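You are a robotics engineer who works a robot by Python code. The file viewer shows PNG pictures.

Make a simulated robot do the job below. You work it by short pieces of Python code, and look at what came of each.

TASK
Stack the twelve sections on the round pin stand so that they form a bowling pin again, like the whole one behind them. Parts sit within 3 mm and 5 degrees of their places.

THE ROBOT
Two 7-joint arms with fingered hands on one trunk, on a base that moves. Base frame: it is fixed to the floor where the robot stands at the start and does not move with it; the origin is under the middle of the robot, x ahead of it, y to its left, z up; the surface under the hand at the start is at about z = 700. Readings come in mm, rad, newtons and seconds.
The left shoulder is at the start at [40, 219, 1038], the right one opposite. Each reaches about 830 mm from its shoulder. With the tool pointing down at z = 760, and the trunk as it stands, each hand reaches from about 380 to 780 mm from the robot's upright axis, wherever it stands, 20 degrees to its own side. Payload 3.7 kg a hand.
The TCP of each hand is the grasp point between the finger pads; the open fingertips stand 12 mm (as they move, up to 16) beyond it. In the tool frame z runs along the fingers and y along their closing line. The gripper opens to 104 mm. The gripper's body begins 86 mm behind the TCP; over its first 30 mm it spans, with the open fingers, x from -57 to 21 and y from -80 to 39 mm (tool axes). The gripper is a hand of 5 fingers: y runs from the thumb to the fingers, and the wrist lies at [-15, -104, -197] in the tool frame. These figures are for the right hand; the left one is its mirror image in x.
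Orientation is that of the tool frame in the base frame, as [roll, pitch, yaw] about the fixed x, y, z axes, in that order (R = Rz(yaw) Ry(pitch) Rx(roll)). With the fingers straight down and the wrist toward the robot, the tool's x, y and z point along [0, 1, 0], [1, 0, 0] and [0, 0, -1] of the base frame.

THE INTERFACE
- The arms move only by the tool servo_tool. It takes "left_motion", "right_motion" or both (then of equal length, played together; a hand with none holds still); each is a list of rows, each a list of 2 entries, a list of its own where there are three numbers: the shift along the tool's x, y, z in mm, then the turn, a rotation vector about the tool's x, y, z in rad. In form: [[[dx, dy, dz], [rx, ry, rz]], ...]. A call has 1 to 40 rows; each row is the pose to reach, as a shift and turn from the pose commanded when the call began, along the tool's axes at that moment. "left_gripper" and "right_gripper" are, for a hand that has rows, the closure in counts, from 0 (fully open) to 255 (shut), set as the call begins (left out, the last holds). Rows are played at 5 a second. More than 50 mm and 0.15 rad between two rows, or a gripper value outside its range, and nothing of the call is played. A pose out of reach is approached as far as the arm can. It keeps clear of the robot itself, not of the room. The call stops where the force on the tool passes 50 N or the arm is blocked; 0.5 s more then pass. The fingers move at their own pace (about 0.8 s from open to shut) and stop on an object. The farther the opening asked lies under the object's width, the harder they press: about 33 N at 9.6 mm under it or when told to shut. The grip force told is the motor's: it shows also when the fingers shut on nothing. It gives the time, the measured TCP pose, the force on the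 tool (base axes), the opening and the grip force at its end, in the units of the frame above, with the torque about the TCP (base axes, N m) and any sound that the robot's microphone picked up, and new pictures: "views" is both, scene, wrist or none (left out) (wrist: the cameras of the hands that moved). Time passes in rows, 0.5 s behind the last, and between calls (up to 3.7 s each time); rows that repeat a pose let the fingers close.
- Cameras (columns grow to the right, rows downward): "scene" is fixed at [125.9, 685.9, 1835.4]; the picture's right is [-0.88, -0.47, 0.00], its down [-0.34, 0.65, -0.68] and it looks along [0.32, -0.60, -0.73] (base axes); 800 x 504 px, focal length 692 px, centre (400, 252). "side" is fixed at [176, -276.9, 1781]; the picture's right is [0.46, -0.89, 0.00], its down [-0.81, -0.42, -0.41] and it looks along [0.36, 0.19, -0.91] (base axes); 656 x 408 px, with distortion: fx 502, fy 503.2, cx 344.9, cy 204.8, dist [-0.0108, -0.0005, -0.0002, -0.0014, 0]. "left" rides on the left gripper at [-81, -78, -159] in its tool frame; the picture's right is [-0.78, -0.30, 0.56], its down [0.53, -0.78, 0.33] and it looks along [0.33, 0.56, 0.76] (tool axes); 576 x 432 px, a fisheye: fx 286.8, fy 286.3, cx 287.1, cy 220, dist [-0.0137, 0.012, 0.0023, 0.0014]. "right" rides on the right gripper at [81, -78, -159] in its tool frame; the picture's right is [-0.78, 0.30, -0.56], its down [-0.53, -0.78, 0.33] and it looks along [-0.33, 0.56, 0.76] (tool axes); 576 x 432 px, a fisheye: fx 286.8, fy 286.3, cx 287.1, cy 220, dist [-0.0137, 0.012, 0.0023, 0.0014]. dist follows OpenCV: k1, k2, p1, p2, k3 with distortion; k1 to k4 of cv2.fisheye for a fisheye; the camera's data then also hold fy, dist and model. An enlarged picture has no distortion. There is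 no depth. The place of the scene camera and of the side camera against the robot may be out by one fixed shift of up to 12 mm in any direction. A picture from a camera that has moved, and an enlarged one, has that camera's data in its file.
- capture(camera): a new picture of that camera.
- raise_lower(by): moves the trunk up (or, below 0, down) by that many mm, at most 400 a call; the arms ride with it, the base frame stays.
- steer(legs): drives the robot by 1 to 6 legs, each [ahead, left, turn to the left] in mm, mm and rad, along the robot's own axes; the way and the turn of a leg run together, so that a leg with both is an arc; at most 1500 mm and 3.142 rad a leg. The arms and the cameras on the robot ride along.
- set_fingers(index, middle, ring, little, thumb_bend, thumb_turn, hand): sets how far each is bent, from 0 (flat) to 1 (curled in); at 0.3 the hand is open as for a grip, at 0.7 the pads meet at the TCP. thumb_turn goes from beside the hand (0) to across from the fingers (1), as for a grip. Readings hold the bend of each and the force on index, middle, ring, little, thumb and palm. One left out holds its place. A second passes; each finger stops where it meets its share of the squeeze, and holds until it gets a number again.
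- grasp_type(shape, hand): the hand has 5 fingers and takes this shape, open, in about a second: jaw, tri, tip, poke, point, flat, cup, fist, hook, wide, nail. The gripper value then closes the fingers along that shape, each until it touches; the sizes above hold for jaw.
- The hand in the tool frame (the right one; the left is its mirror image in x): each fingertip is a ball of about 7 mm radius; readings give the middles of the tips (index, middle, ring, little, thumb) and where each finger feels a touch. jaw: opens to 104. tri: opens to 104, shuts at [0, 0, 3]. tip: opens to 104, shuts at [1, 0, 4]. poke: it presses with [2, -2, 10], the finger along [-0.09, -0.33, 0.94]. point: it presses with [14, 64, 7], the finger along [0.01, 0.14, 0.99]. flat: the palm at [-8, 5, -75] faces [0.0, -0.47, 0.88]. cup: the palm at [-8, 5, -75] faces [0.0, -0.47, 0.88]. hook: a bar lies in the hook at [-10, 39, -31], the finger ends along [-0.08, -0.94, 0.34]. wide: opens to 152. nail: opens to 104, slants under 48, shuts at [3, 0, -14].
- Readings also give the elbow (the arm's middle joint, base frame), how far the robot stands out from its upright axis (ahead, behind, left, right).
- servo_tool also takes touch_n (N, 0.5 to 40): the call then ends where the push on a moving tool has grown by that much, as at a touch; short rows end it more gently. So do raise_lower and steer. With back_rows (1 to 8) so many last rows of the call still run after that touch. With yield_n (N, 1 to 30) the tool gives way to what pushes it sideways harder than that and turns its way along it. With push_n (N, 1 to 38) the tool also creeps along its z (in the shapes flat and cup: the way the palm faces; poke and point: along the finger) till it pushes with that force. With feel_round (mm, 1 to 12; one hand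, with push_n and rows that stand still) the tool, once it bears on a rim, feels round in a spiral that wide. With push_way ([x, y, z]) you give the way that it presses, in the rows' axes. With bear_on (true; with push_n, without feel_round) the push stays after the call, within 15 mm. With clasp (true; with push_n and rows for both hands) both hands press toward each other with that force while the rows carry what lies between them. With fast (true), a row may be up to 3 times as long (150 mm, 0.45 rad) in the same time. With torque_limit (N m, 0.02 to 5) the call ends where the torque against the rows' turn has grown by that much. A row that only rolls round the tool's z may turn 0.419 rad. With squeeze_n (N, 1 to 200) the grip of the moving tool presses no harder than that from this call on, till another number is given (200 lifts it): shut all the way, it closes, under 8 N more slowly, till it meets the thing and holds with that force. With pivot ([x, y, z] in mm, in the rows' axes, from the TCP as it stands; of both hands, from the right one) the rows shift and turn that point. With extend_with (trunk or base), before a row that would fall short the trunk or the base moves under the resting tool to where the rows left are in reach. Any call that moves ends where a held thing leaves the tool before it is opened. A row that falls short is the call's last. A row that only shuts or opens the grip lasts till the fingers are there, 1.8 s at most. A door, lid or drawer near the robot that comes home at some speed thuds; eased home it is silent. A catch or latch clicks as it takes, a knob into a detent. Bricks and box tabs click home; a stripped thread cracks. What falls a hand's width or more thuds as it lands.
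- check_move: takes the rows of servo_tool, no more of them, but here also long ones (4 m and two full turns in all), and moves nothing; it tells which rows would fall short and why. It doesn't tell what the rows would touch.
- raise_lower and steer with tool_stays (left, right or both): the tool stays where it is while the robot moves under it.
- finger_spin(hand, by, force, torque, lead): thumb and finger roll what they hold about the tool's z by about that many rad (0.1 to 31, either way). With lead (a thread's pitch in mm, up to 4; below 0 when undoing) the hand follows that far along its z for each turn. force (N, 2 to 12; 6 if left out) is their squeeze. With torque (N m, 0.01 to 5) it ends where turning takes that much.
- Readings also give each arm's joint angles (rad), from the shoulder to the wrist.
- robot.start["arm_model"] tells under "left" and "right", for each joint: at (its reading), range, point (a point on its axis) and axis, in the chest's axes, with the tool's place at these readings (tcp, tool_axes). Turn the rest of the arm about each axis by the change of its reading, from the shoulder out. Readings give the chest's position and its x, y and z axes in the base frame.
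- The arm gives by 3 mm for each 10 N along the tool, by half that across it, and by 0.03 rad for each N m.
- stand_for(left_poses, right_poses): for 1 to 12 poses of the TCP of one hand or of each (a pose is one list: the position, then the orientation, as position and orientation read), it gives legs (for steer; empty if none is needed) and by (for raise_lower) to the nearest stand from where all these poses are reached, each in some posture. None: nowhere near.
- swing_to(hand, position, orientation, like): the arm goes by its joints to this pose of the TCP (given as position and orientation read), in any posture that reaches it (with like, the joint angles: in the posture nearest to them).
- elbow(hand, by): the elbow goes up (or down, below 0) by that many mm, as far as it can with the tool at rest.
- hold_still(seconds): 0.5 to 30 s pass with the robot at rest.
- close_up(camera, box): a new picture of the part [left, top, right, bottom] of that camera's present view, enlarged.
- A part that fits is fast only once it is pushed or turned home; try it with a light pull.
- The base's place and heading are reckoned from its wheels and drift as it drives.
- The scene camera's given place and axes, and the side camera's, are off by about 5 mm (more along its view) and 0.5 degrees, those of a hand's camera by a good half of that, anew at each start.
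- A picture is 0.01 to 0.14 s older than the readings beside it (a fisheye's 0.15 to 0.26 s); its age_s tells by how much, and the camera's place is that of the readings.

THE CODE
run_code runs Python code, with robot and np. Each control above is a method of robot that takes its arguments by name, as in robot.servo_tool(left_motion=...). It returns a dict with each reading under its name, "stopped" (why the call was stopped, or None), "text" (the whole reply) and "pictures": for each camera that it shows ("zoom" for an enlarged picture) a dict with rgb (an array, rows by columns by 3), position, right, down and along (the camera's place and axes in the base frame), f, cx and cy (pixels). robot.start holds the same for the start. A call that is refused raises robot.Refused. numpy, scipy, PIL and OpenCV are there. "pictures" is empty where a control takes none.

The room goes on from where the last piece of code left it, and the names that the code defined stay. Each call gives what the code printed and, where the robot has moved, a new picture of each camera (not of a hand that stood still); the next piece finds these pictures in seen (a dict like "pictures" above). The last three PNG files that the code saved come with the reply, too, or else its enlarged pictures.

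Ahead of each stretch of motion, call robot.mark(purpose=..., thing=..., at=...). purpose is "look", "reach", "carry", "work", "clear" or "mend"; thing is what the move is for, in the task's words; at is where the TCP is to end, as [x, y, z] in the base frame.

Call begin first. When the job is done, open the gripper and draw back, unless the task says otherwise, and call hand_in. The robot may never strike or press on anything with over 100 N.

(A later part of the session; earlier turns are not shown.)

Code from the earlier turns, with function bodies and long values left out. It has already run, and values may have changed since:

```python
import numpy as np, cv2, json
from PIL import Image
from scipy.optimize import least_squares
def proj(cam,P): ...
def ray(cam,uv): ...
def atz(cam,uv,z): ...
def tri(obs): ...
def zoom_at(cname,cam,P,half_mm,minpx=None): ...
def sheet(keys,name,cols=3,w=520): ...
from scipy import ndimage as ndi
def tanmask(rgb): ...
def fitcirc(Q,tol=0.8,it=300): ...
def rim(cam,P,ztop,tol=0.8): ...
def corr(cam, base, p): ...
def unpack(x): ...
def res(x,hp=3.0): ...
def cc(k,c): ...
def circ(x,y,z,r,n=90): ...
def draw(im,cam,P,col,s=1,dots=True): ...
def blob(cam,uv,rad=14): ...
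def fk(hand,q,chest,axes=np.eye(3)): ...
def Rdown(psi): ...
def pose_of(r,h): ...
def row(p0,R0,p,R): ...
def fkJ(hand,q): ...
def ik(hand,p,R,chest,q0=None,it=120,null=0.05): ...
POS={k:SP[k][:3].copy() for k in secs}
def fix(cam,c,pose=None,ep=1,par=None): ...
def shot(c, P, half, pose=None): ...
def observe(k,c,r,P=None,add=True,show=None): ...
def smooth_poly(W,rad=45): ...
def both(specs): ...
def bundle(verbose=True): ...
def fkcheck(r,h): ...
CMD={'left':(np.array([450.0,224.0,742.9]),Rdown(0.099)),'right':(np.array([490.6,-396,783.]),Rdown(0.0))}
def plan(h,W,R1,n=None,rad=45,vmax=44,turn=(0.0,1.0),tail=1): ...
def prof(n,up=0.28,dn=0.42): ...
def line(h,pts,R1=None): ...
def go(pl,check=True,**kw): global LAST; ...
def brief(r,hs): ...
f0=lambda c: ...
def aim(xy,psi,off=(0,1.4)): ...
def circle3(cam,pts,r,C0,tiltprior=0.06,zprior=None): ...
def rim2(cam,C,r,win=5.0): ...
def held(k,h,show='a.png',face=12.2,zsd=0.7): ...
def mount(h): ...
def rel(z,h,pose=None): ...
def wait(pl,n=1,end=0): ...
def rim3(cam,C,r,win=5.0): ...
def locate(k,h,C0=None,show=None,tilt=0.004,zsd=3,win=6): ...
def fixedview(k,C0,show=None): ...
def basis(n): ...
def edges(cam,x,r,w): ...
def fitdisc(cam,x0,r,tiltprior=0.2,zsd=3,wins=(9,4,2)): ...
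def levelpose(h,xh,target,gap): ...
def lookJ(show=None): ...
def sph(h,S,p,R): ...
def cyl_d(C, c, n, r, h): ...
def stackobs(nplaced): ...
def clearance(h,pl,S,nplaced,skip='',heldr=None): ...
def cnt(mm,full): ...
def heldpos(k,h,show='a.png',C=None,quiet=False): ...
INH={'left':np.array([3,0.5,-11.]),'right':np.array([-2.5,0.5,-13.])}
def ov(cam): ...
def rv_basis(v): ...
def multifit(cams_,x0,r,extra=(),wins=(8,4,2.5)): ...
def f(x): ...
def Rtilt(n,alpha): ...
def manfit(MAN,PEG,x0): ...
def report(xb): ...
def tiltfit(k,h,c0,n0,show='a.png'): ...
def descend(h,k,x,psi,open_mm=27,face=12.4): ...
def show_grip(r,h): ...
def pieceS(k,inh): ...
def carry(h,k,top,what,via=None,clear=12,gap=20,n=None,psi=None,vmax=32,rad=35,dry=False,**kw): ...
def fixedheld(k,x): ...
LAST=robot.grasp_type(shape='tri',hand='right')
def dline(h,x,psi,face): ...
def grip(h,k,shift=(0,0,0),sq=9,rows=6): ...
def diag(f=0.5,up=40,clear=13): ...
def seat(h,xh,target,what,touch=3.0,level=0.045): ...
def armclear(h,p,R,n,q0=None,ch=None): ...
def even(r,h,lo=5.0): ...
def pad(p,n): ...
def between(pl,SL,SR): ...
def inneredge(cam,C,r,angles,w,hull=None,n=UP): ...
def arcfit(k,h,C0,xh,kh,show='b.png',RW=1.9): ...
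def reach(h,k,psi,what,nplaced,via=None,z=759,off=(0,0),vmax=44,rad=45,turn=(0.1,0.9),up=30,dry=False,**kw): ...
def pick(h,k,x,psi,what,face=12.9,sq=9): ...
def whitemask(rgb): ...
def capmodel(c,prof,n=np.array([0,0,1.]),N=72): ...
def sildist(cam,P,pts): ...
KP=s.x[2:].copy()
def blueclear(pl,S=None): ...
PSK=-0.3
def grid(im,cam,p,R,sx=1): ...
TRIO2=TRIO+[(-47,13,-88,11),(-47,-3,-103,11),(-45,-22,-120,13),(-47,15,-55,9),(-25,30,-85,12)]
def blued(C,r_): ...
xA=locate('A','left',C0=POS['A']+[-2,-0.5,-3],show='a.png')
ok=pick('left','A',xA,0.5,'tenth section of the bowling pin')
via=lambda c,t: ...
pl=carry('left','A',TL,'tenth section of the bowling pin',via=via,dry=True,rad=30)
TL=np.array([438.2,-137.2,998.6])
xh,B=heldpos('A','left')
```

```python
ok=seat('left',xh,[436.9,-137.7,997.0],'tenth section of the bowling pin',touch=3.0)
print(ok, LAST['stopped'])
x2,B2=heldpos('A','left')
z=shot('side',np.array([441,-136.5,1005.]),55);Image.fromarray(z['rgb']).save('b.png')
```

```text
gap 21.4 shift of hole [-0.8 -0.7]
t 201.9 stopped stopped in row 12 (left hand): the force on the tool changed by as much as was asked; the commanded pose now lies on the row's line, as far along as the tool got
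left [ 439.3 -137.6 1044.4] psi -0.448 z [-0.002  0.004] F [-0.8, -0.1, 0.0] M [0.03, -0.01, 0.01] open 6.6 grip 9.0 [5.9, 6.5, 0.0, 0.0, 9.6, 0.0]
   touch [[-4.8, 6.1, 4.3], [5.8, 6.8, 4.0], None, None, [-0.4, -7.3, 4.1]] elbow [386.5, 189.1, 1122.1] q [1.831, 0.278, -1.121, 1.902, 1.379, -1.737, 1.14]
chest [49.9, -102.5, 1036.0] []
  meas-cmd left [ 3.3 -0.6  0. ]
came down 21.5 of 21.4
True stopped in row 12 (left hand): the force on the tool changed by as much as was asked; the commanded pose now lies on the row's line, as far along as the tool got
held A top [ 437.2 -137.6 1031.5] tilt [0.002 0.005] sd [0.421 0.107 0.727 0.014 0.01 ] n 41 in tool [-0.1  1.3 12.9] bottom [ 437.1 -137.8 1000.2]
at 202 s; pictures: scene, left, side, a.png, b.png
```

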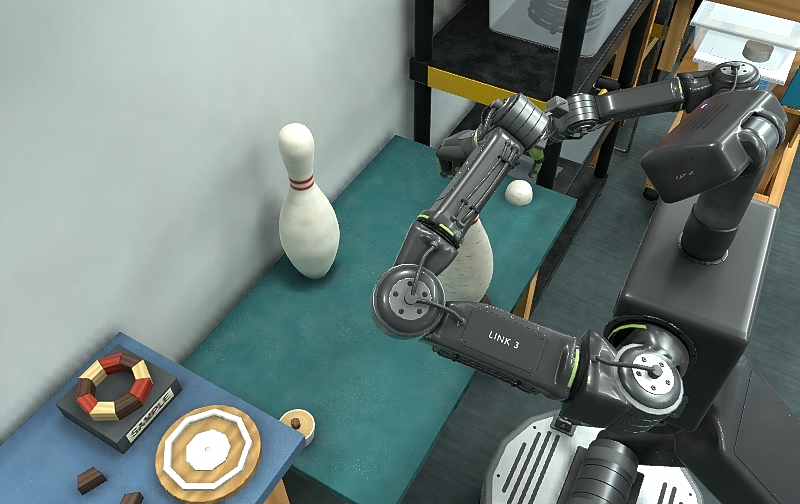

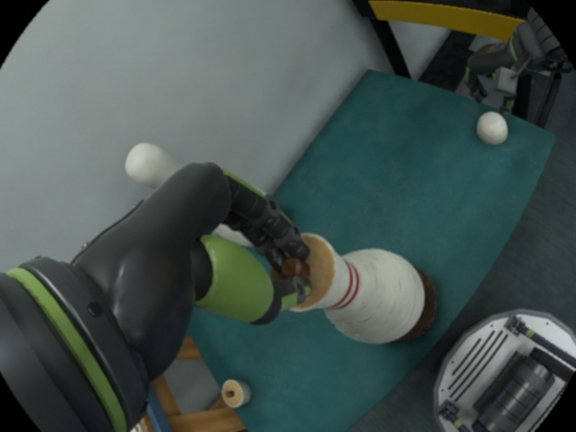

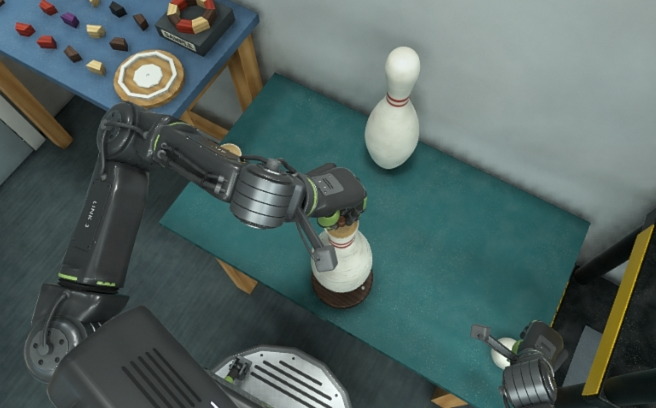

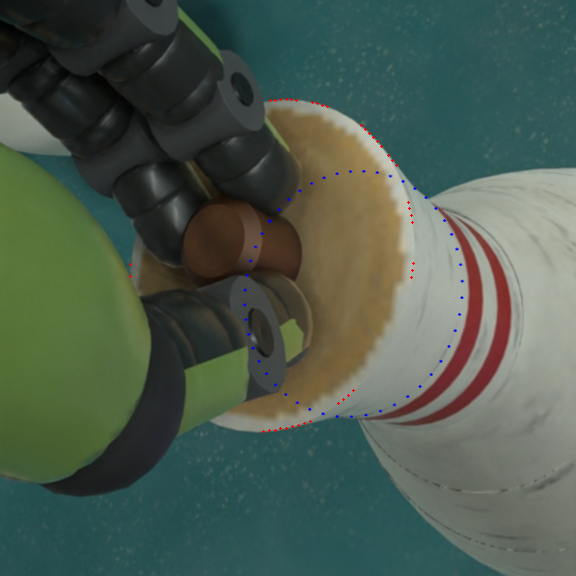

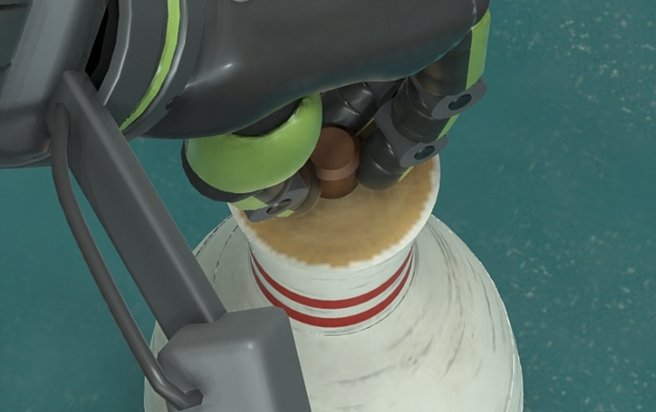

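```python
TOP=np.array([440.3,-137,1031.8])
via=lambda c,t:[c+[0,0,28],np.r_[c[:2]+0.27*(t-c[:2]),c[2]+28],[t[0]-5,t[1]-75,815],[t[0],t[1]-30,768]]
kw=dict(via=via,z=759,off=np.array([-2.5,-0.3]),rad=35,vmax=42,turn=(0.1,0.85))
pl=reach('left','C',0.5,'eleventh section of the bowling pin',10,dry=True,**kw)
blueclear(pl['left'],TRIO2);print(pl['left']['P'].round(0).tolist())
print(robot.check_move(left_motion=pl['left']['rows'])['text'][:200])
for i in(-9,-6,-3,-1):armclear('left',pl['left']['P'][i],pl['left']['R'][i],10)
```

```text
left 17 rows; clearance {'blue': (-2, 16), 'stack': (30, 0), 'pin': (188, 3), 'wall': (236, 14), 'rack': (482, 0)}
blue [451, 452, 455, 448, 424, 392, 354, 314, 276, 238, 202, 167, 135, 108, 85, 64, 46, 30, 19, 14, 12]
[[436.0, -137.0, 1044.0], [436.0, -137.0, 1047.0], [437.0, -135.0, 1057.0], [442.0, -121.0, 1070.0], [452.0, -92.0, 1072.0], [465.0, -57.0, 1072.0], [479.0, -23.0, 1056.0], [490.0, 2.0, 1026.0], [501.0, 26.0, 996.0], [513.0, 50.0, 965.0], [524.0, 74.0, 935.0], [535.0, 98.0, 904.0], [547.0, 122.0, 873.0], [558.0, 146.0, 843.0], [566.0, 168.0, 816.0], [571.0, 189.0, 793.0], [572.0, 208.0, 776.0], [573.0, 224.0, 766.0], [573.0, 235.0, 761.0], [573.0, 241.0, 760.0], [573.0, 243.0, 759.0]]
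every row is in reach
left fingertips at the last pose, as now bent (base frame): [[588.0, 242.0, 756.0], [580.0, 257.0, 756.0], [559.0, 264.0, 825.0], [554.0, 274.0, 830.0], [565.0, 239.0, 757.0]]
  ik err 0 margin 0.47 j 4 elbow [ 295.  359. 1076.] arm-stack 208 [('blue', 162), ('rack', 737)]
  ik err 0 margin 0.6 j 6 elbow [ 281.  373. 1021.] arm-stack 233 [('blue', 90), ('rack', 778)]
  ik err 0 margin 0.67 j 4 elbow [ 255.  389. 1000.] arm-stack 265 [('blue', 52), ('rack', 820)]
  ik err 0 margin 0.68 j 4 elbow [250. 391. 998.] arm-stack 272 [('blue', 46), ('rack', 827)]
at 202 s; pictures: scene, side
```

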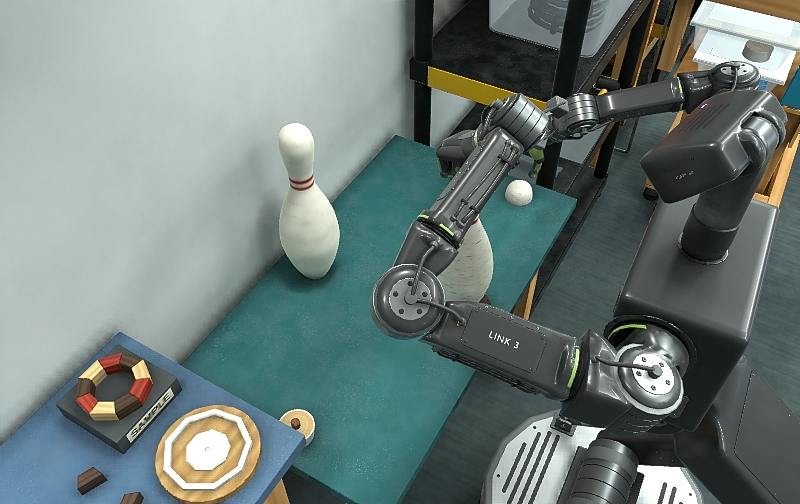

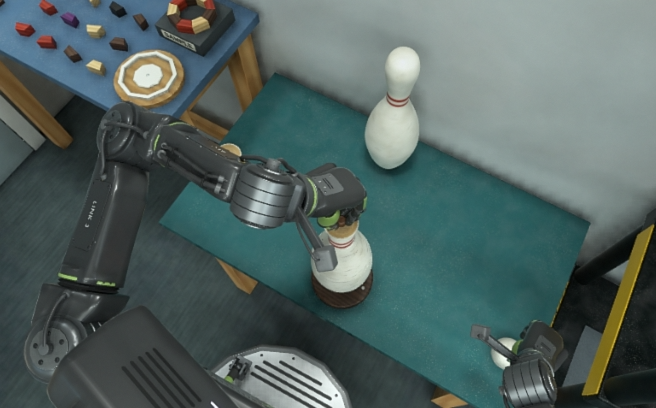

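```python
r=reach('left','C',0.5,'eleventh section of the bowling pin',10,**kw)
xC=locate('C','left',C0=POS['C']+[-2.5,-0.3,-1],show='a.png')
PA=fixedheld('A',TOP)
z=shot('scene',np.array([576,280,850.]),110);Image.fromarray(z['rgb']).save('b.png')
```

```text
left 17 rows; clearance {'blue': (-2, 16), 'stack': (30, 0), 'pin': (188, 3), 'wall': (236, 14), 'rack': (482, 0)}
t 207.2 stopped None
left [576.3 245.3 759.3] psi 0.495 z [0.    0.007] F [0.7, -1.0, 0.0] M [-0.01, -0.02, 0.01] open 34.5 grip 0.1 [0.0, 0.0, 0.0, 0.0, 0.0, 0.0]
   touch None elbow [247.2, 390.1, 987.5] q [1.271, 1.079, -1.436, 1.82, 0.766, -1.297, 1.351]
chest [50.0, -100.7, 1034.6] []
  meas-cmd left [3.1 2.5 0.3]
C left at [573.2 242.4 726.9] tilt [-0.     0.002] sd [0.1  0.17 0.34] | flat [572.7 240.6] -1.2 n 93 | in tool [-0.4 -0.2 32.1] | camdata-cmd [4.  2.  1.1]
at 207 s; pictures: scene, left, side, a.png, b.png
```

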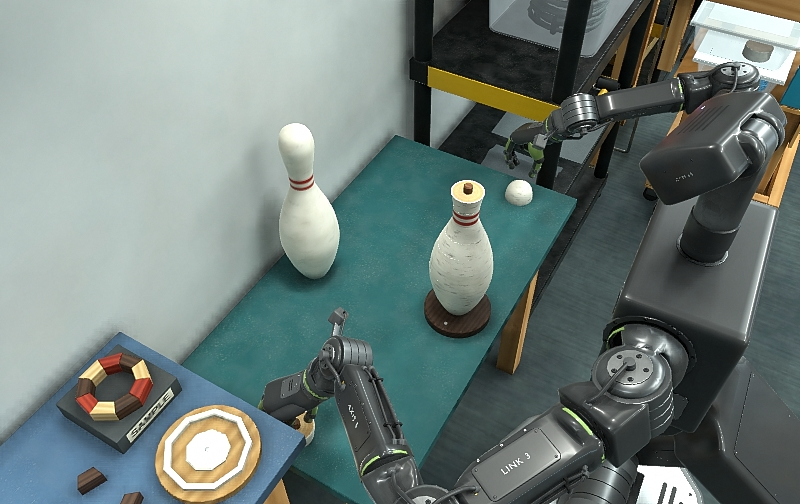

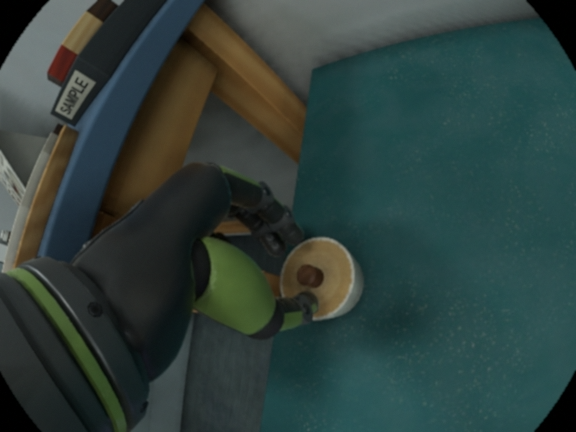

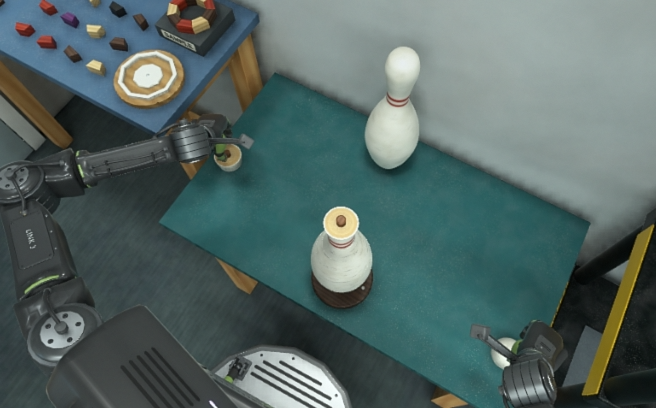

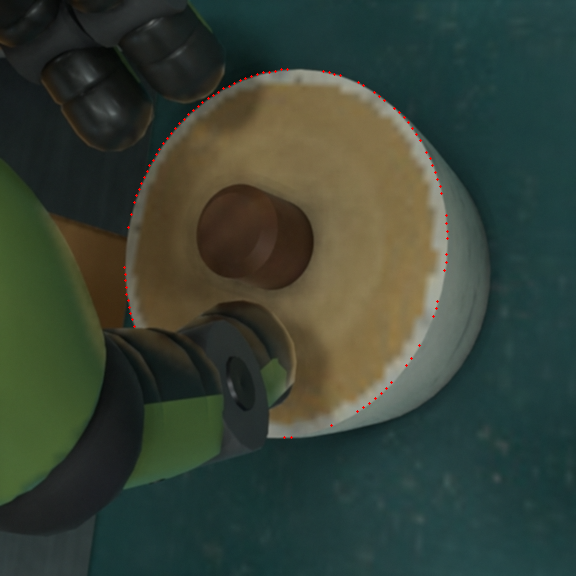

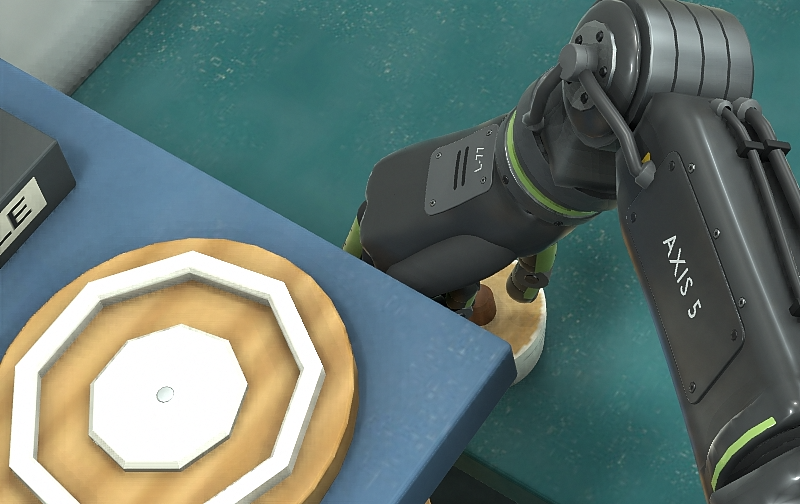

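```python
xC=np.array([572.9,241.4,729.0,0,0])
robot.mark(purpose='reach',thing='eleventh section of the bowling pin',at=[576.,243.,743.])
r=go(dline('left',xC,0.5,12.9),check=False,left_gripper=cnt(26,104))
x=locate('C','left',C0=xC[:3],show='c.png')
```

```text
t 208.5 stopped None
left [573.6 243.6 743.8] psi 0.495 z [0.    0.007] F [-0.6, -0.1, 0.4] M [0.0, 0.01, -0.02] open 25.1 grip 0.0 [0.0, 0.0, 0.0, 0.0, 0.0, 0.0]
   touch None elbow [248.0, 388.8, 981.0] q [1.236, 1.073, -1.447, 1.813, 0.731, -1.271, 1.375]
chest [50.0, -100.7, 1034.6] []
  meas-cmd left [1.3 2.5 1.9]
C left at [574.  240.6 727.6] tilt [0. 0.] sd [0.16 0.25 0.6 ] | flat [573.8 239.7] -0.6 n 41 | in tool [-1.3  1.3 14.3] | camdata-cmd [2.7 4.3 1.4]
at 208 s; pictures: scene, left, side, c.png
```

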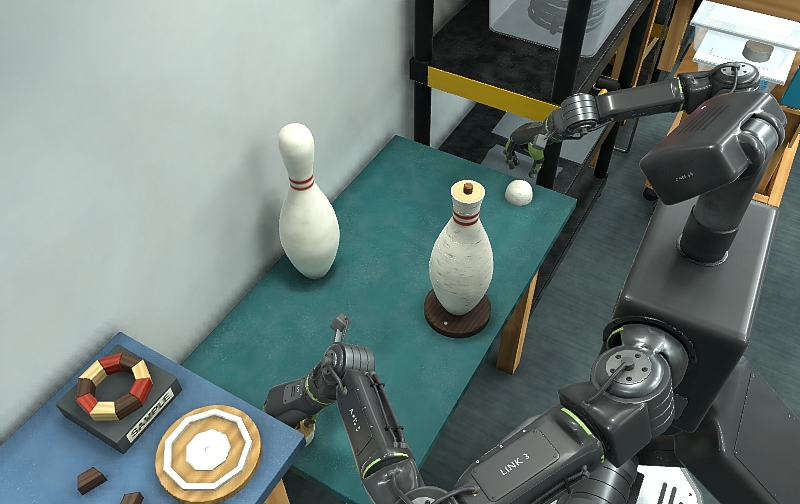

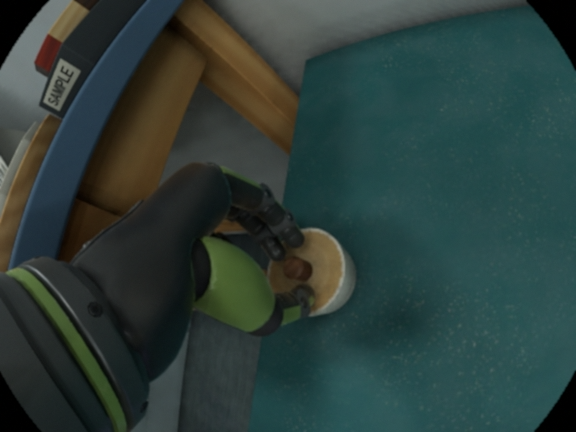

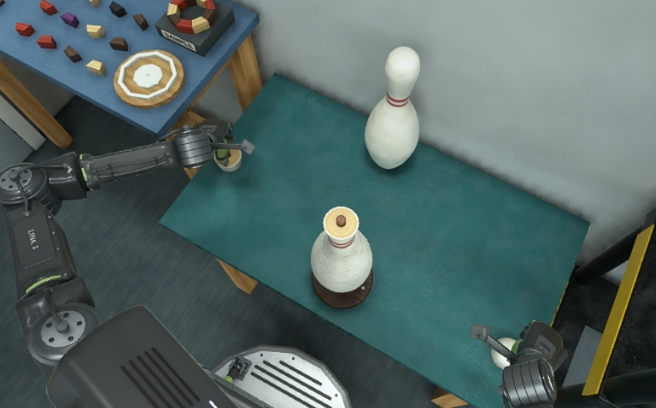

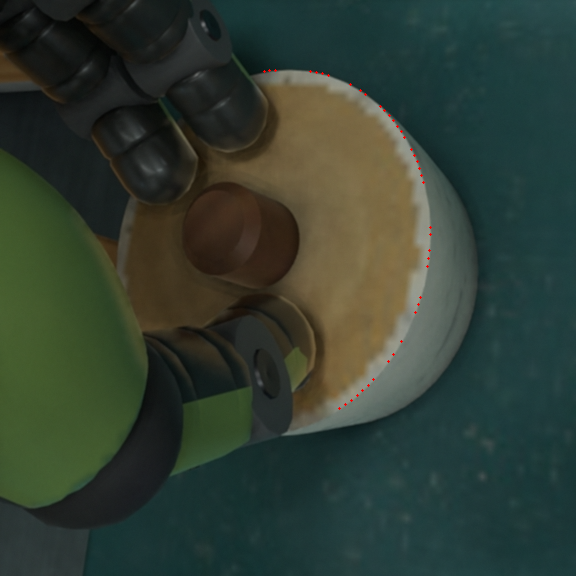

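```python
p,R=CMD['left'];sh=R@[-1.3,0.5,0]*0.8+[0,0,-1.1]
grip('left','C',sh,sq=9);INH['left']=np.array([0,1,12.8]);heldpos('C','left');print(even(LAST,'left',4.5))
```

```text
t 210.1 stopped None
left [575.8 243.8 741.5] psi 0.495 z [0.    0.007] F [-0.07, 0.04, 0.36] M [-0.05, -0.02, 0.03] open 7.2 grip 8.7 [6.0, 4.5, 0.1, 0.0, 9.2, 0.1]
   touch [[-5.5, 5.8, 4.7], [5.0, 6.9, 3.9], None, None, [-0.1, -7.7, 2.9]] elbow [245.6, 388.2, 980.6] q [1.234, 1.07, -1.447, 1.815, 0.73, -1.274, 1.379]
chest [50.0, -100.7, 1034.6] []
  meas-cmd left [2.7 3.5 0.7]
tips [[-9.1, 9.2, 4.2], [7.4, 11.1, 4.1], [0.1, -13.3, 2.9]]
held C top [573.9 241.  728.1] tilt [0.006 0.005] sd [0.132 0.256 0.494 0.01  0.008] n 46 in tool [ 0.2  1.  12.7] bottom [573.7 240.9 696.8]
True
at 210 s; pictures: scene, left, side, a.png
```

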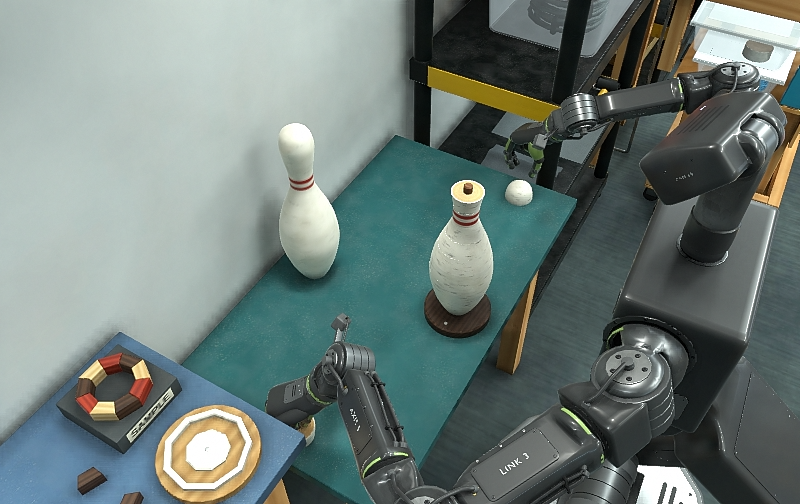

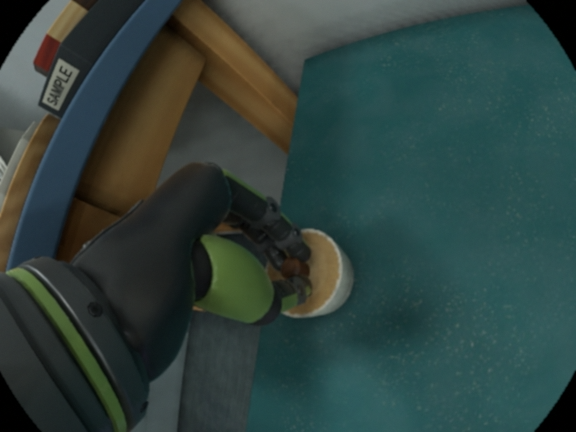

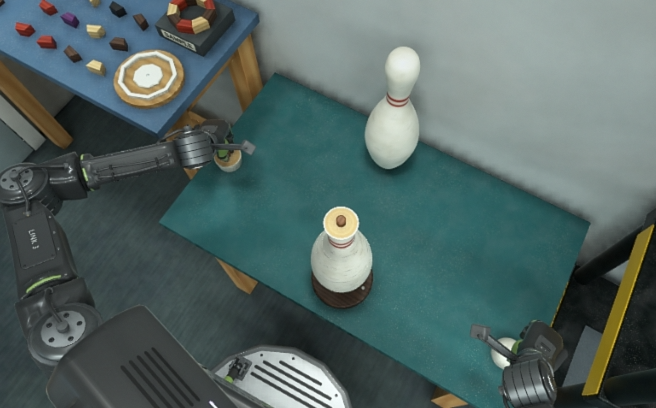

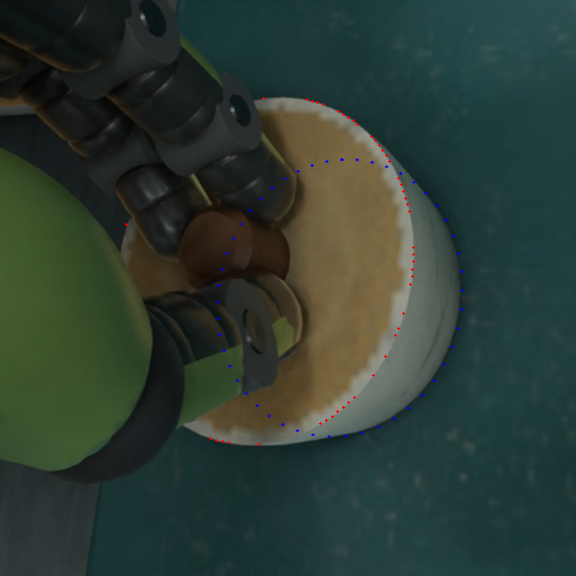

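```python
def capsil(h,C0,show='a.png',free=False,tilt=None,half=48,zsd=2.0):
    p,R=CMD[h];z=shot(h,np.array(C0)+[0,0,15],half,(p,R));cam=rel(z,h);rgb=z['rgb']
    G=cv2.GaussianBlur(rgb.astype(np.float32),(0,0),0.8);x=np.r_[C0,0,0].astype(float)
    from scipy.spatial import ConvexHull
    for w in(40,14):
        uv=proj(cam,capmodel(x[:3],KP,basis(x[3:5])[2])[0]);hv=uv[ConvexHull(uv).vertices];cen=hv.mean(0)
        E=ConvexHull(uv).equations;pts=[]
        for a in np.linspace(0,2*np.pi,180,endpoint=False):
            d=np.array([np.cos(a),np.sin(a)]);den=E[:,:2]@d;t0=np.min((-(E[:,:2]@cen+E[:,2])/den)[den>1e-6])
            ts=np.arange(t0-w-8,t0+w+8,0.5);u=cen+np.outer(ts,d)
            if u.min()<1 or u[:,0].max()>rgb.shape[1]-2 or u[:,1].max()>rgb.shape[0]-2:continue
            c=np.stack([ndi.map_coordinates(G[...,j],[u[:,1],u[:,0]],order=1) for j in range(3)],1)
            teal=(c[:,0]<0.68*c[:,1])&(c[:,2]>0.85*c[:,1]);wh=(c[:,0]>0.88*c[:,1])&(c[:,0]>85)&(c[:,2]>0.7*c[:,1])
            idx=[i for i in range(14,len(ts)-14) if wh[i-14:i-7].all() and teal[i+7:i+14].all()]
            if not idx:continue
            i=idx[len(idx)//2];g=np.gradient(c[:,0]);j=i-7+g[i-7:i+8].argmin();pts.append(u[j])
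        pts=np.array(pts);mmpx=np.linalg.norm(x[:3]-cam['position'])/cam['f']
        f=lambda x:np.r_[sildist(cam,capmodel(x[:3],KP,basis(x[3:5])[2])[0],pts)*mmpx/0.2,(x[2]-C0[2])/zsd*3,x[3:]/(tilt or 0.003)*3]
        s=least_squares(f,x,loss='cauchy',x_scale=[1,1,1,.02,.02],jac='3-point');x=s.x
    print('cap base',x[:3].round(1),'tilt',x[3:].round(3),'n',len(pts),'res',(np.abs(s.fun[:-3]).mean()*0.2).round(2),'in tool',(R.T@(x[:3]-p)).round(1))
    if show:
        im=rgb.copy()
        for u in pts:cv2.circle(im,(int(u[0]),int(u[1])),1,(255,0,0),-1)
        e1,e2,n=basis(x[3:]);a=np.linspace(0,6.28,60);draw(im,cam,x[:3]+32.3*(np.outer(np.cos(a),e1)+np.outer(np.sin(a),e2)),(0,0,255));Image.fromarray(im).save(show)
    return x
xK=capsil('right',[458,-518.6,698.5])
print(LAST['right_fingertips'],CMD['right'][0])
TL=np.array([437.2,-138.0,1030.5])
viaC=lambda c,t:[c+[0,0,14],c+[-3,-55,42],np.r_[c[:2]+0.68*(t[:2]-c[:2]),t[2]+13],t+[0,0,13]]
plC=carry('left','C',TL,'eleventh section of the bowling pin',via=viaC,dry=True,rad=30)
blueclear(plC['left'],TRIO2)
print(robot.check_move(left_motion=plC['left']['rows'])['text'][:200])
```

```text
cap base [ 458.5 -516.8  699.1] tilt [-0.  0.] n 162 res 0.08 in tool [ 1.9 -0.1 85.9]
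[[9.2, 24.6, 3.4], [-7.8, 23.7, 3.6], [-24.9, -6.5, -56.7], [-37.3, -7.9, -62.2], [0.8, -25.7, 3.0]] [ 458.02648274 -518.64093339  785.        ]
left 28 rows; clearance {'stack': (5, 27), 'blue': (5, 1), 'pin': (190, 15), 'wall': (236, 0), 'rack': (441, 26)}
blue [18, 17, 22, 34, 52, 70, 87, 102, 121, 143, 168, 194, 221, 249, 277, 306, 335, 364, 391, 413, 432, 449, 462, 472, 477, 477, 476, 476]
every row is in reach
left fingertips at the last pose, as now bent (base frame): [[443.0, -149.0, 1091.0], [452.0, -134.0, 1091.0], [443.0, -111.0, 1156.0], [447.0, -101.0, 1162.0], [427.0, -131.0, 1
at 210 s; pictures: scene, side, a.png
```

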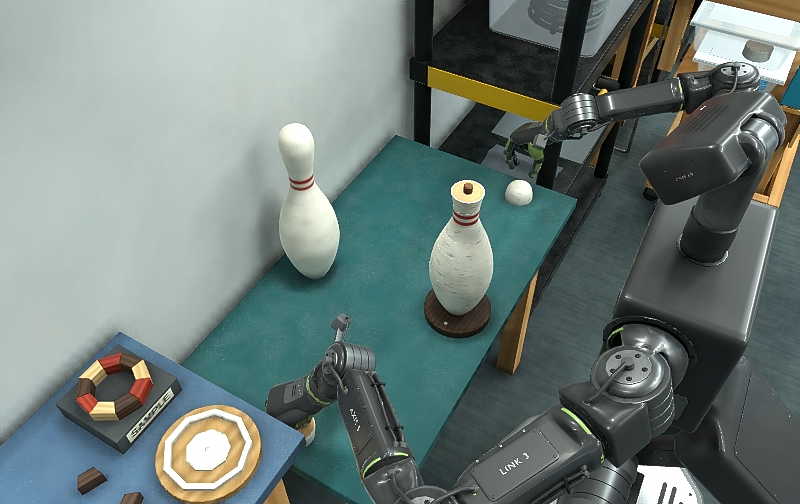

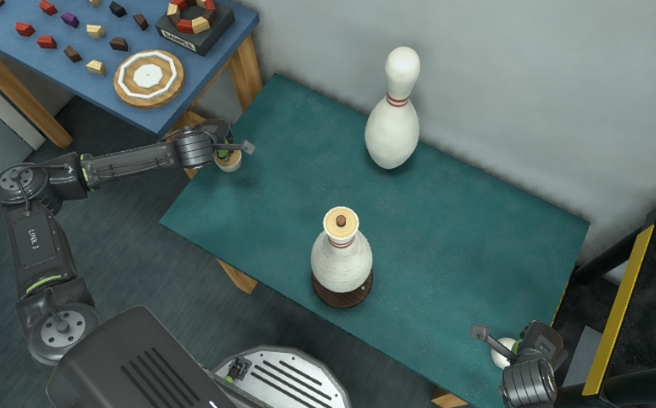

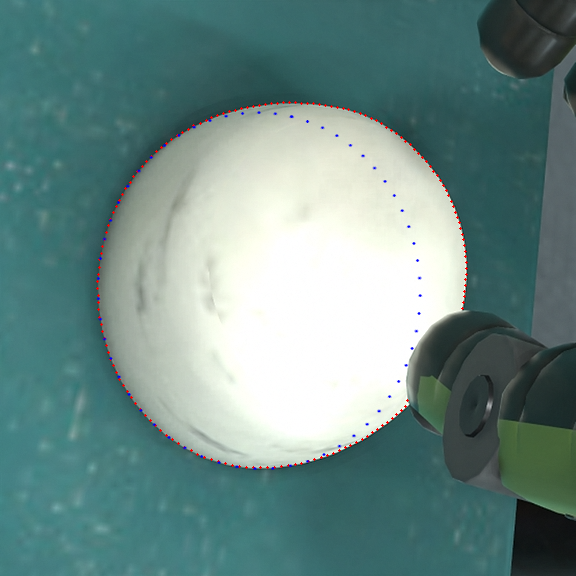

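```python
n=len(plC['left']['rows'])
tK=np.r_[aim(xK,PSK,(0.3,0)),723.0]
pl=dict(plC);pl['right']=plan('right',[np.r_[tK[:2],765],tK],Rdown(PSK),n=n,rad=10)
robot.mark(purpose='carry',thing='eleventh section of the bowling pin (right hand opens round the top section)',at=[440.,-137.,1076.])
r=go(pl,right_gripper=cnt(80,104))
print(r['right_fingertips'])
xh,B=heldpos('C','left')
xt=arcfit('A','left',TL,xh,'C')
xK=capsil('right',xK[:3],show='c.png')
```

```text
t 216.0 stopped None
left [ 437.  -138.1 1095. ] psi -0.453 z [-0.002 -0.002] F [0.8, 0.2, -0.6] M [-0.02, 0.0, -0.01] open 5.9 grip 9.0 [6.2, 4.6, 0.1, 0.0, 9.0, 0.0]
   touch [[-5.7, 6.1, 4.1], [5.1, 8.2, 4.6], None, None, [-0.8, -7.1, 3.3]] elbow [366.5, 192.9, 1170.8] q [1.997, 0.283, -1.155, 1.78, 1.515, -1.693, 1.084]
right [ 458.  -517.9  723.6] psi -0.294 z [-0.008 -0.003] F [0.1, -0.6, -0.3] M [0.04, 0.02, -0.02] open 79.6 grip 0.1 [0.0, 0.0, 0.0, 0.0, 0.0, 0.1]
   touch None elbow [116.7, -638.3, 1024.2] q [0.911, 1.543, -1.312, 2.096, -2.428, 0.906, -1.943]
chest [50.8, -102.2, 1036.8] []
  meas-cmd left [ 0.8 -0.3  0.5]
  meas-cmd right [-0.4 -0.8  0.6]
[[8.5, 46.6, 3.6], [-8.6, 47.0, 4.4], [-24.9, -6.5, -56.7], [-37.3, -7.9, -62.2], [-0.7, -48.3, 3.1]]
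held C top [ 437.3 -138.5 1081.4] tilt [ 0.019 -0.001] sd [0.25  0.098 0.472 0.011 0.011] n 39 in tool [-0.1  1.3 13.1] bottom [ 436.7 -138.5 1050.1]
arc A [ 437.5 -136.9] at z 1030.5 rim width 2.14 n 80 80 sd [0.06 0.08]
cap base [ 457.8 -516.5  700.1] tilt [-0.  0.] n 146 res 0.06 in tool [ 0.4 -0.8 22.9]
at 216 s; pictures: scene, right, left, side, a.png, b.png, c.png
```

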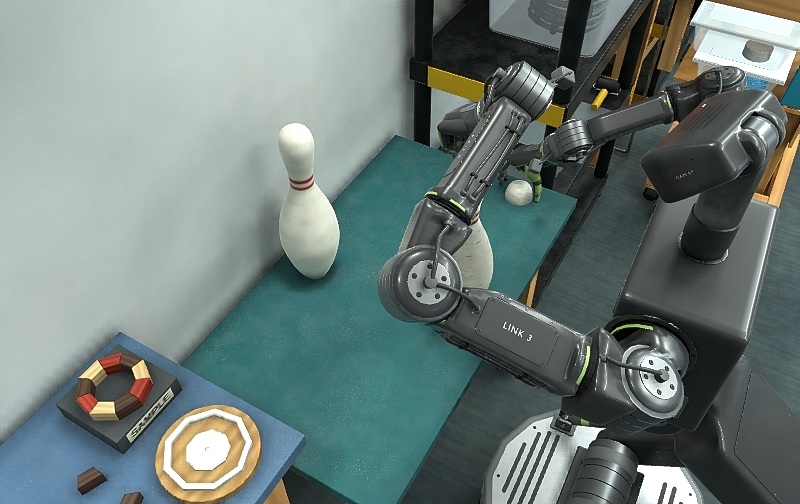

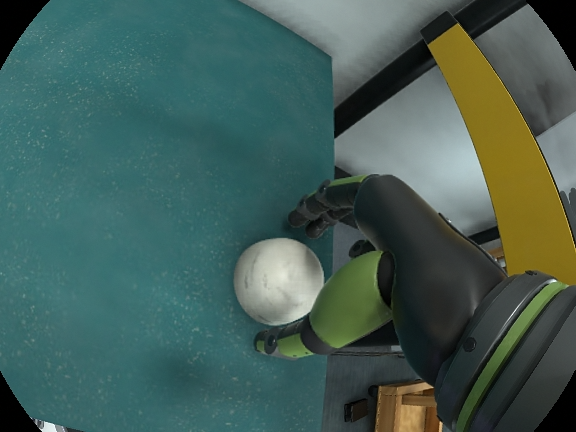

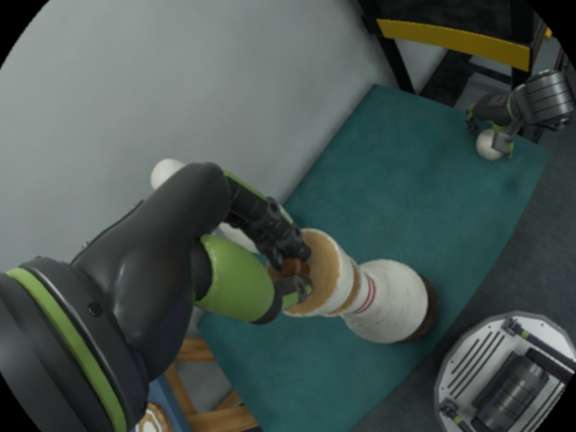

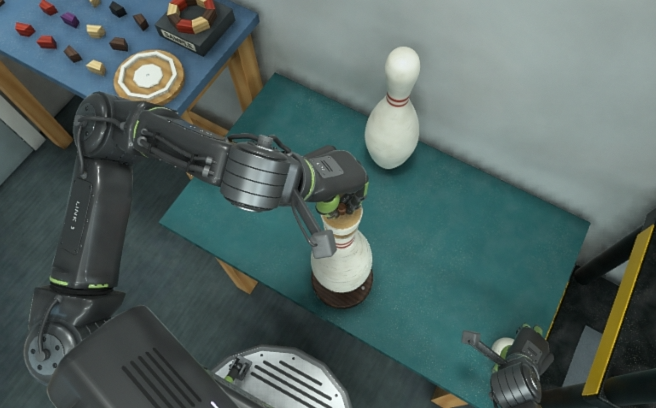

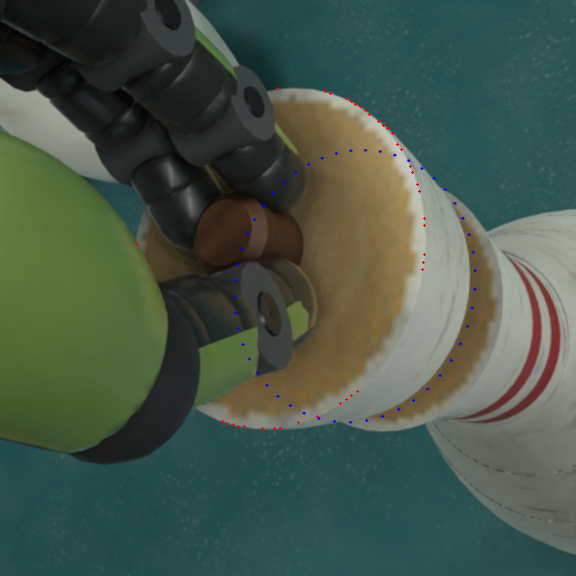

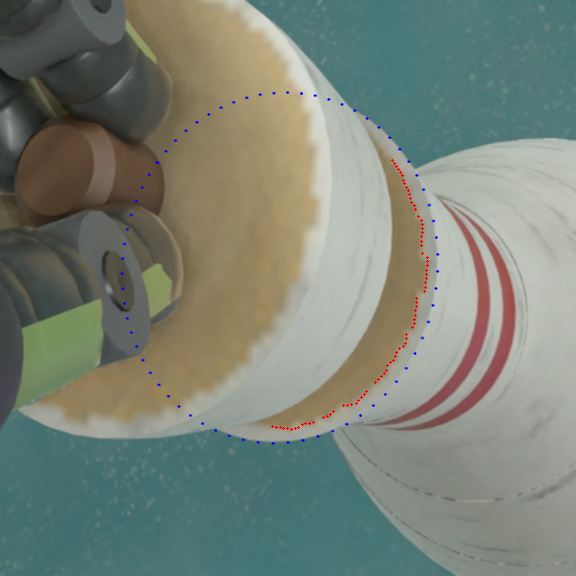

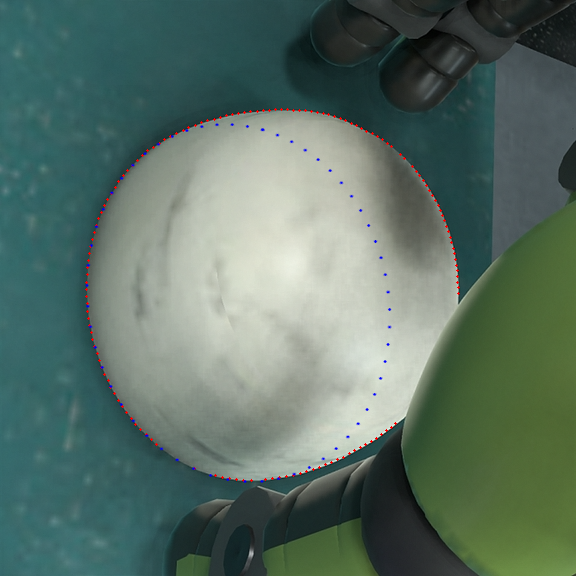

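```python
xh[3:]=0
ok=seat('left',xh,[437.2,-137.3,1030.3],'eleventh section of the bowling pin',touch=3.0)
print(ok, LAST['stopped'])
x2,B2=heldpos('C','left')
z=shot('side',np.array([441,-136.5,1035.]),55);Image.fromarray(z['rgb']).save('b.png')
```

```text
gap 19.8 shift of hole [-0.1  1.2]
t 219.2 stopped stopped in row 13 (left hand): the force on the tool changed by as much as was asked; the commanded pose now lies on the row's line, as far along as the tool got
left [ 439.2 -136.  1074.8] psi -0.451 z [-0.003 -0.004] F [0.0, -0.2, 0.9] M [-0.02, -0.01, 0.03] open 5.6 grip 8.8 [7.7, 4.5, 0.0, 0.0, 8.7, 0.0]
   touch [[-7.5, 5.8, 6.9], [5.3, 6.9, 4.2], None, None, [-0.8, -5.8, 3.3]] elbow [370.8, 195.3, 1159.7] q [1.958, 0.298, -1.173, 1.834, 1.484, -1.674, 1.112]
chest [50.7, -102.1, 1036.8] []
  meas-cmd left [3.1 0.6 0. ]
came down 20.2 of 19.8
True stopped in row 13 (left hand): the force on the tool changed by as much as was asked; the commanded pose now lies on the row's line, as far along as the tool got
held C top [ 437.3 -137.8 1061.8] tilt [ 0.014 -0.011] sd [0.318 0.097 0.563 0.011 0.011] n 33 in tool [-0.6  1.7 13. ] bottom [ 436.9 -137.5 1030.5]
at 219 s; pictures: scene, left, side, a.png, b.png
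```

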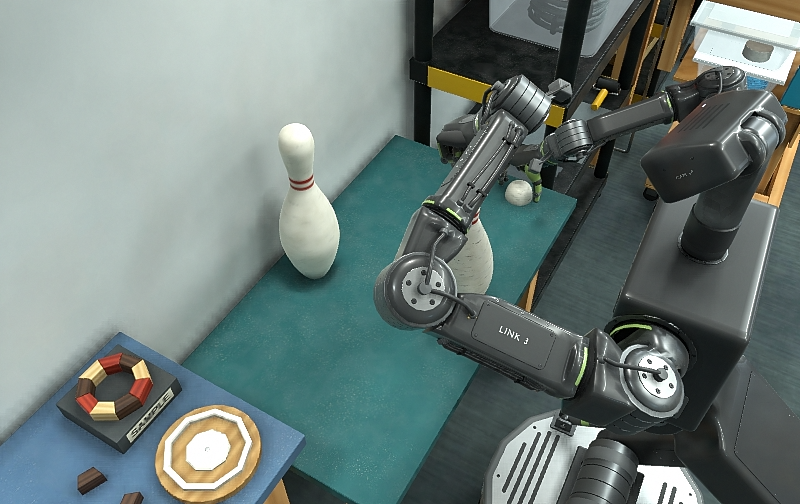

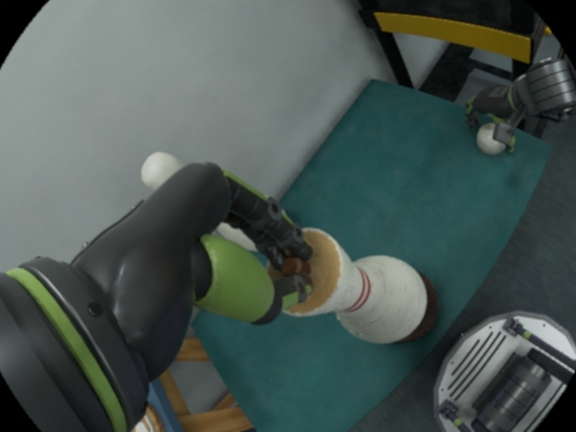

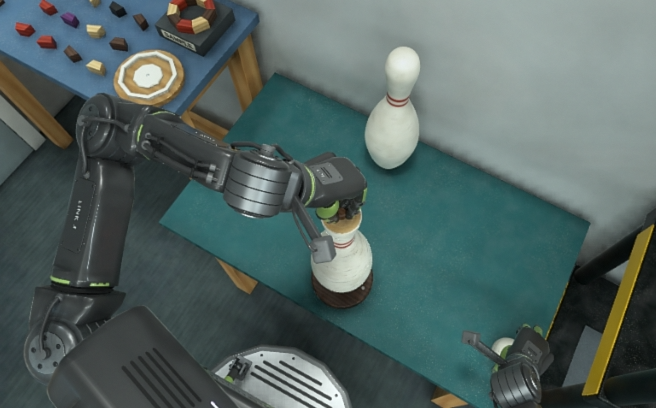

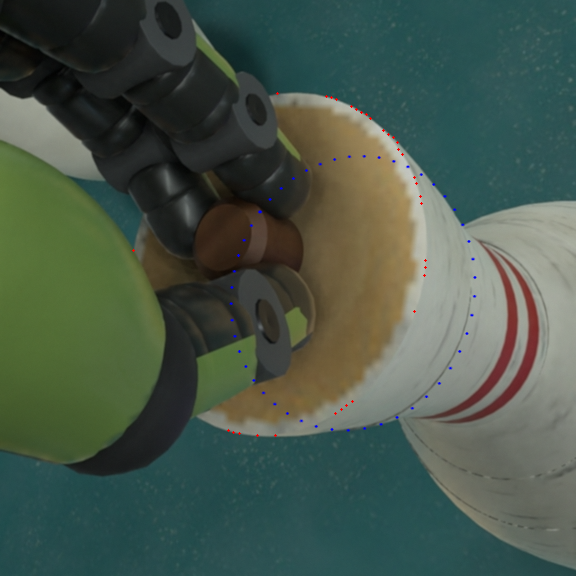

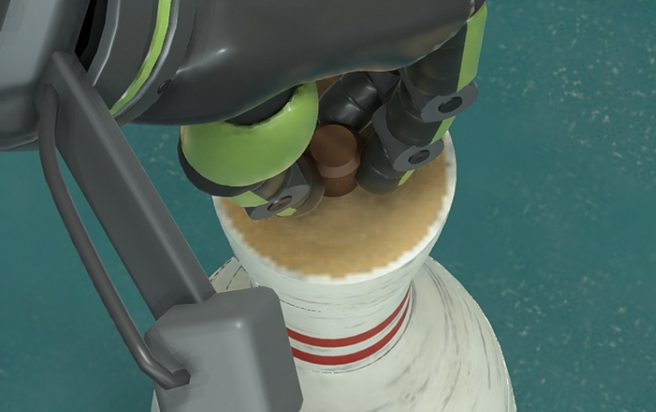

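```python
TOP=np.array([440.3,-137,1063.0])
cL=CMD['left'][0];cR=CMD['right'][0]
tK=np.r_[aim(xK,PSK,(0.2,-0.5)),713.6]
specs={'left':dict(W=[cL+[0,0,28],cL+[40,85,28],[590,140,960]],R1=Rdown(0.0),turn=(0.2,0.95)),
       'right':dict(W=[np.r_[tK[:2],718],tK],R1=Rdown(PSK),rad=2)}
pl=wait(both(specs))
clearance('left',dict(P=pl['left']['P'][4:],R=pl['left']['R'][4:]),TRIO2,11);print(pl['left']['P'][:6].round(0).tolist())
armclear('left',pl['left']['P'][-1],pl['left']['R'][-1],11)
robot.mark(purpose='clear',thing='eleventh section of the bowling pin (right hand comes down on the top section)',at=[590.,140.,960.])
r=go(pl,left_gripper=cnt(34,104))
xK=capsil('right',xK[:3],show='a.png')
PC=fixedheld('C',TOP)
z=shot('scene',np.array([441,-136.5,1020.]),75);Image.fromarray(z['rgb']).save('b.png')
```

```text
left 10 rows; clearance {'stack': (46, 0), 'blue': (139, 9), 'pin': (169, 3), 'wall': (214, 9), 'rack': (509, 0)}
[[436.0, -137.0, 1075.0], [436.0, -136.0, 1080.0], [440.0, -128.0, 1095.0], [454.0, -98.0, 1103.0], [472.0, -62.0, 1099.0], [490.0, -28.0, 1084.0]]
  ik err 0 margin 0.65 j 6 elbow [ 288.  362. 1093.] arm-stack 255 [('blue', 189), ('rack', 779)]
t 223.1 stopped None
left [594.1 140.8 961.3] psi -0.008 z [-0.006  0.005] F [-0.5, -1.1, 0.3] M [0.0, -0.02, -0.01] open 34.5 grip 0.1 [0.0, 0.0, 0.0, 0.0, 0.0, 0.0]
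   touch None elbow [299.4, 356.4, 1056.9] q [1.662, 0.897, -1.285, 1.751, 1.216, -1.482, 0.81]
right [ 456.6 -516.9  714.4] psi -0.294 z [-0.008 -0.003] F [-0.1, 0.1, -0.4] M [-0.03, 0.01, 0.03] open 79.6 grip 0.0 [0.0, 0.1, 0.0, 0.0, 0.0, 0.1]
   touch None elbow [117.8, -636.1, 1021.4] q [0.897, 1.539, -1.321, 2.087, -2.45, 0.89, -1.927]
chest [49.3, -100.3, 1034.1] []
  meas-cmd left [4.1 0.8 1.3]
  meas-cmd right [-1.6 -0.1  0.8]
cap base [ 458.3 -516.1  699.5] tilt [-0. -0.] n 107 res 0.07 in tool [ 0.7 -0.1 14.1]
at 223 s; pictures: scene, right, left, side, a.png, b.png
```

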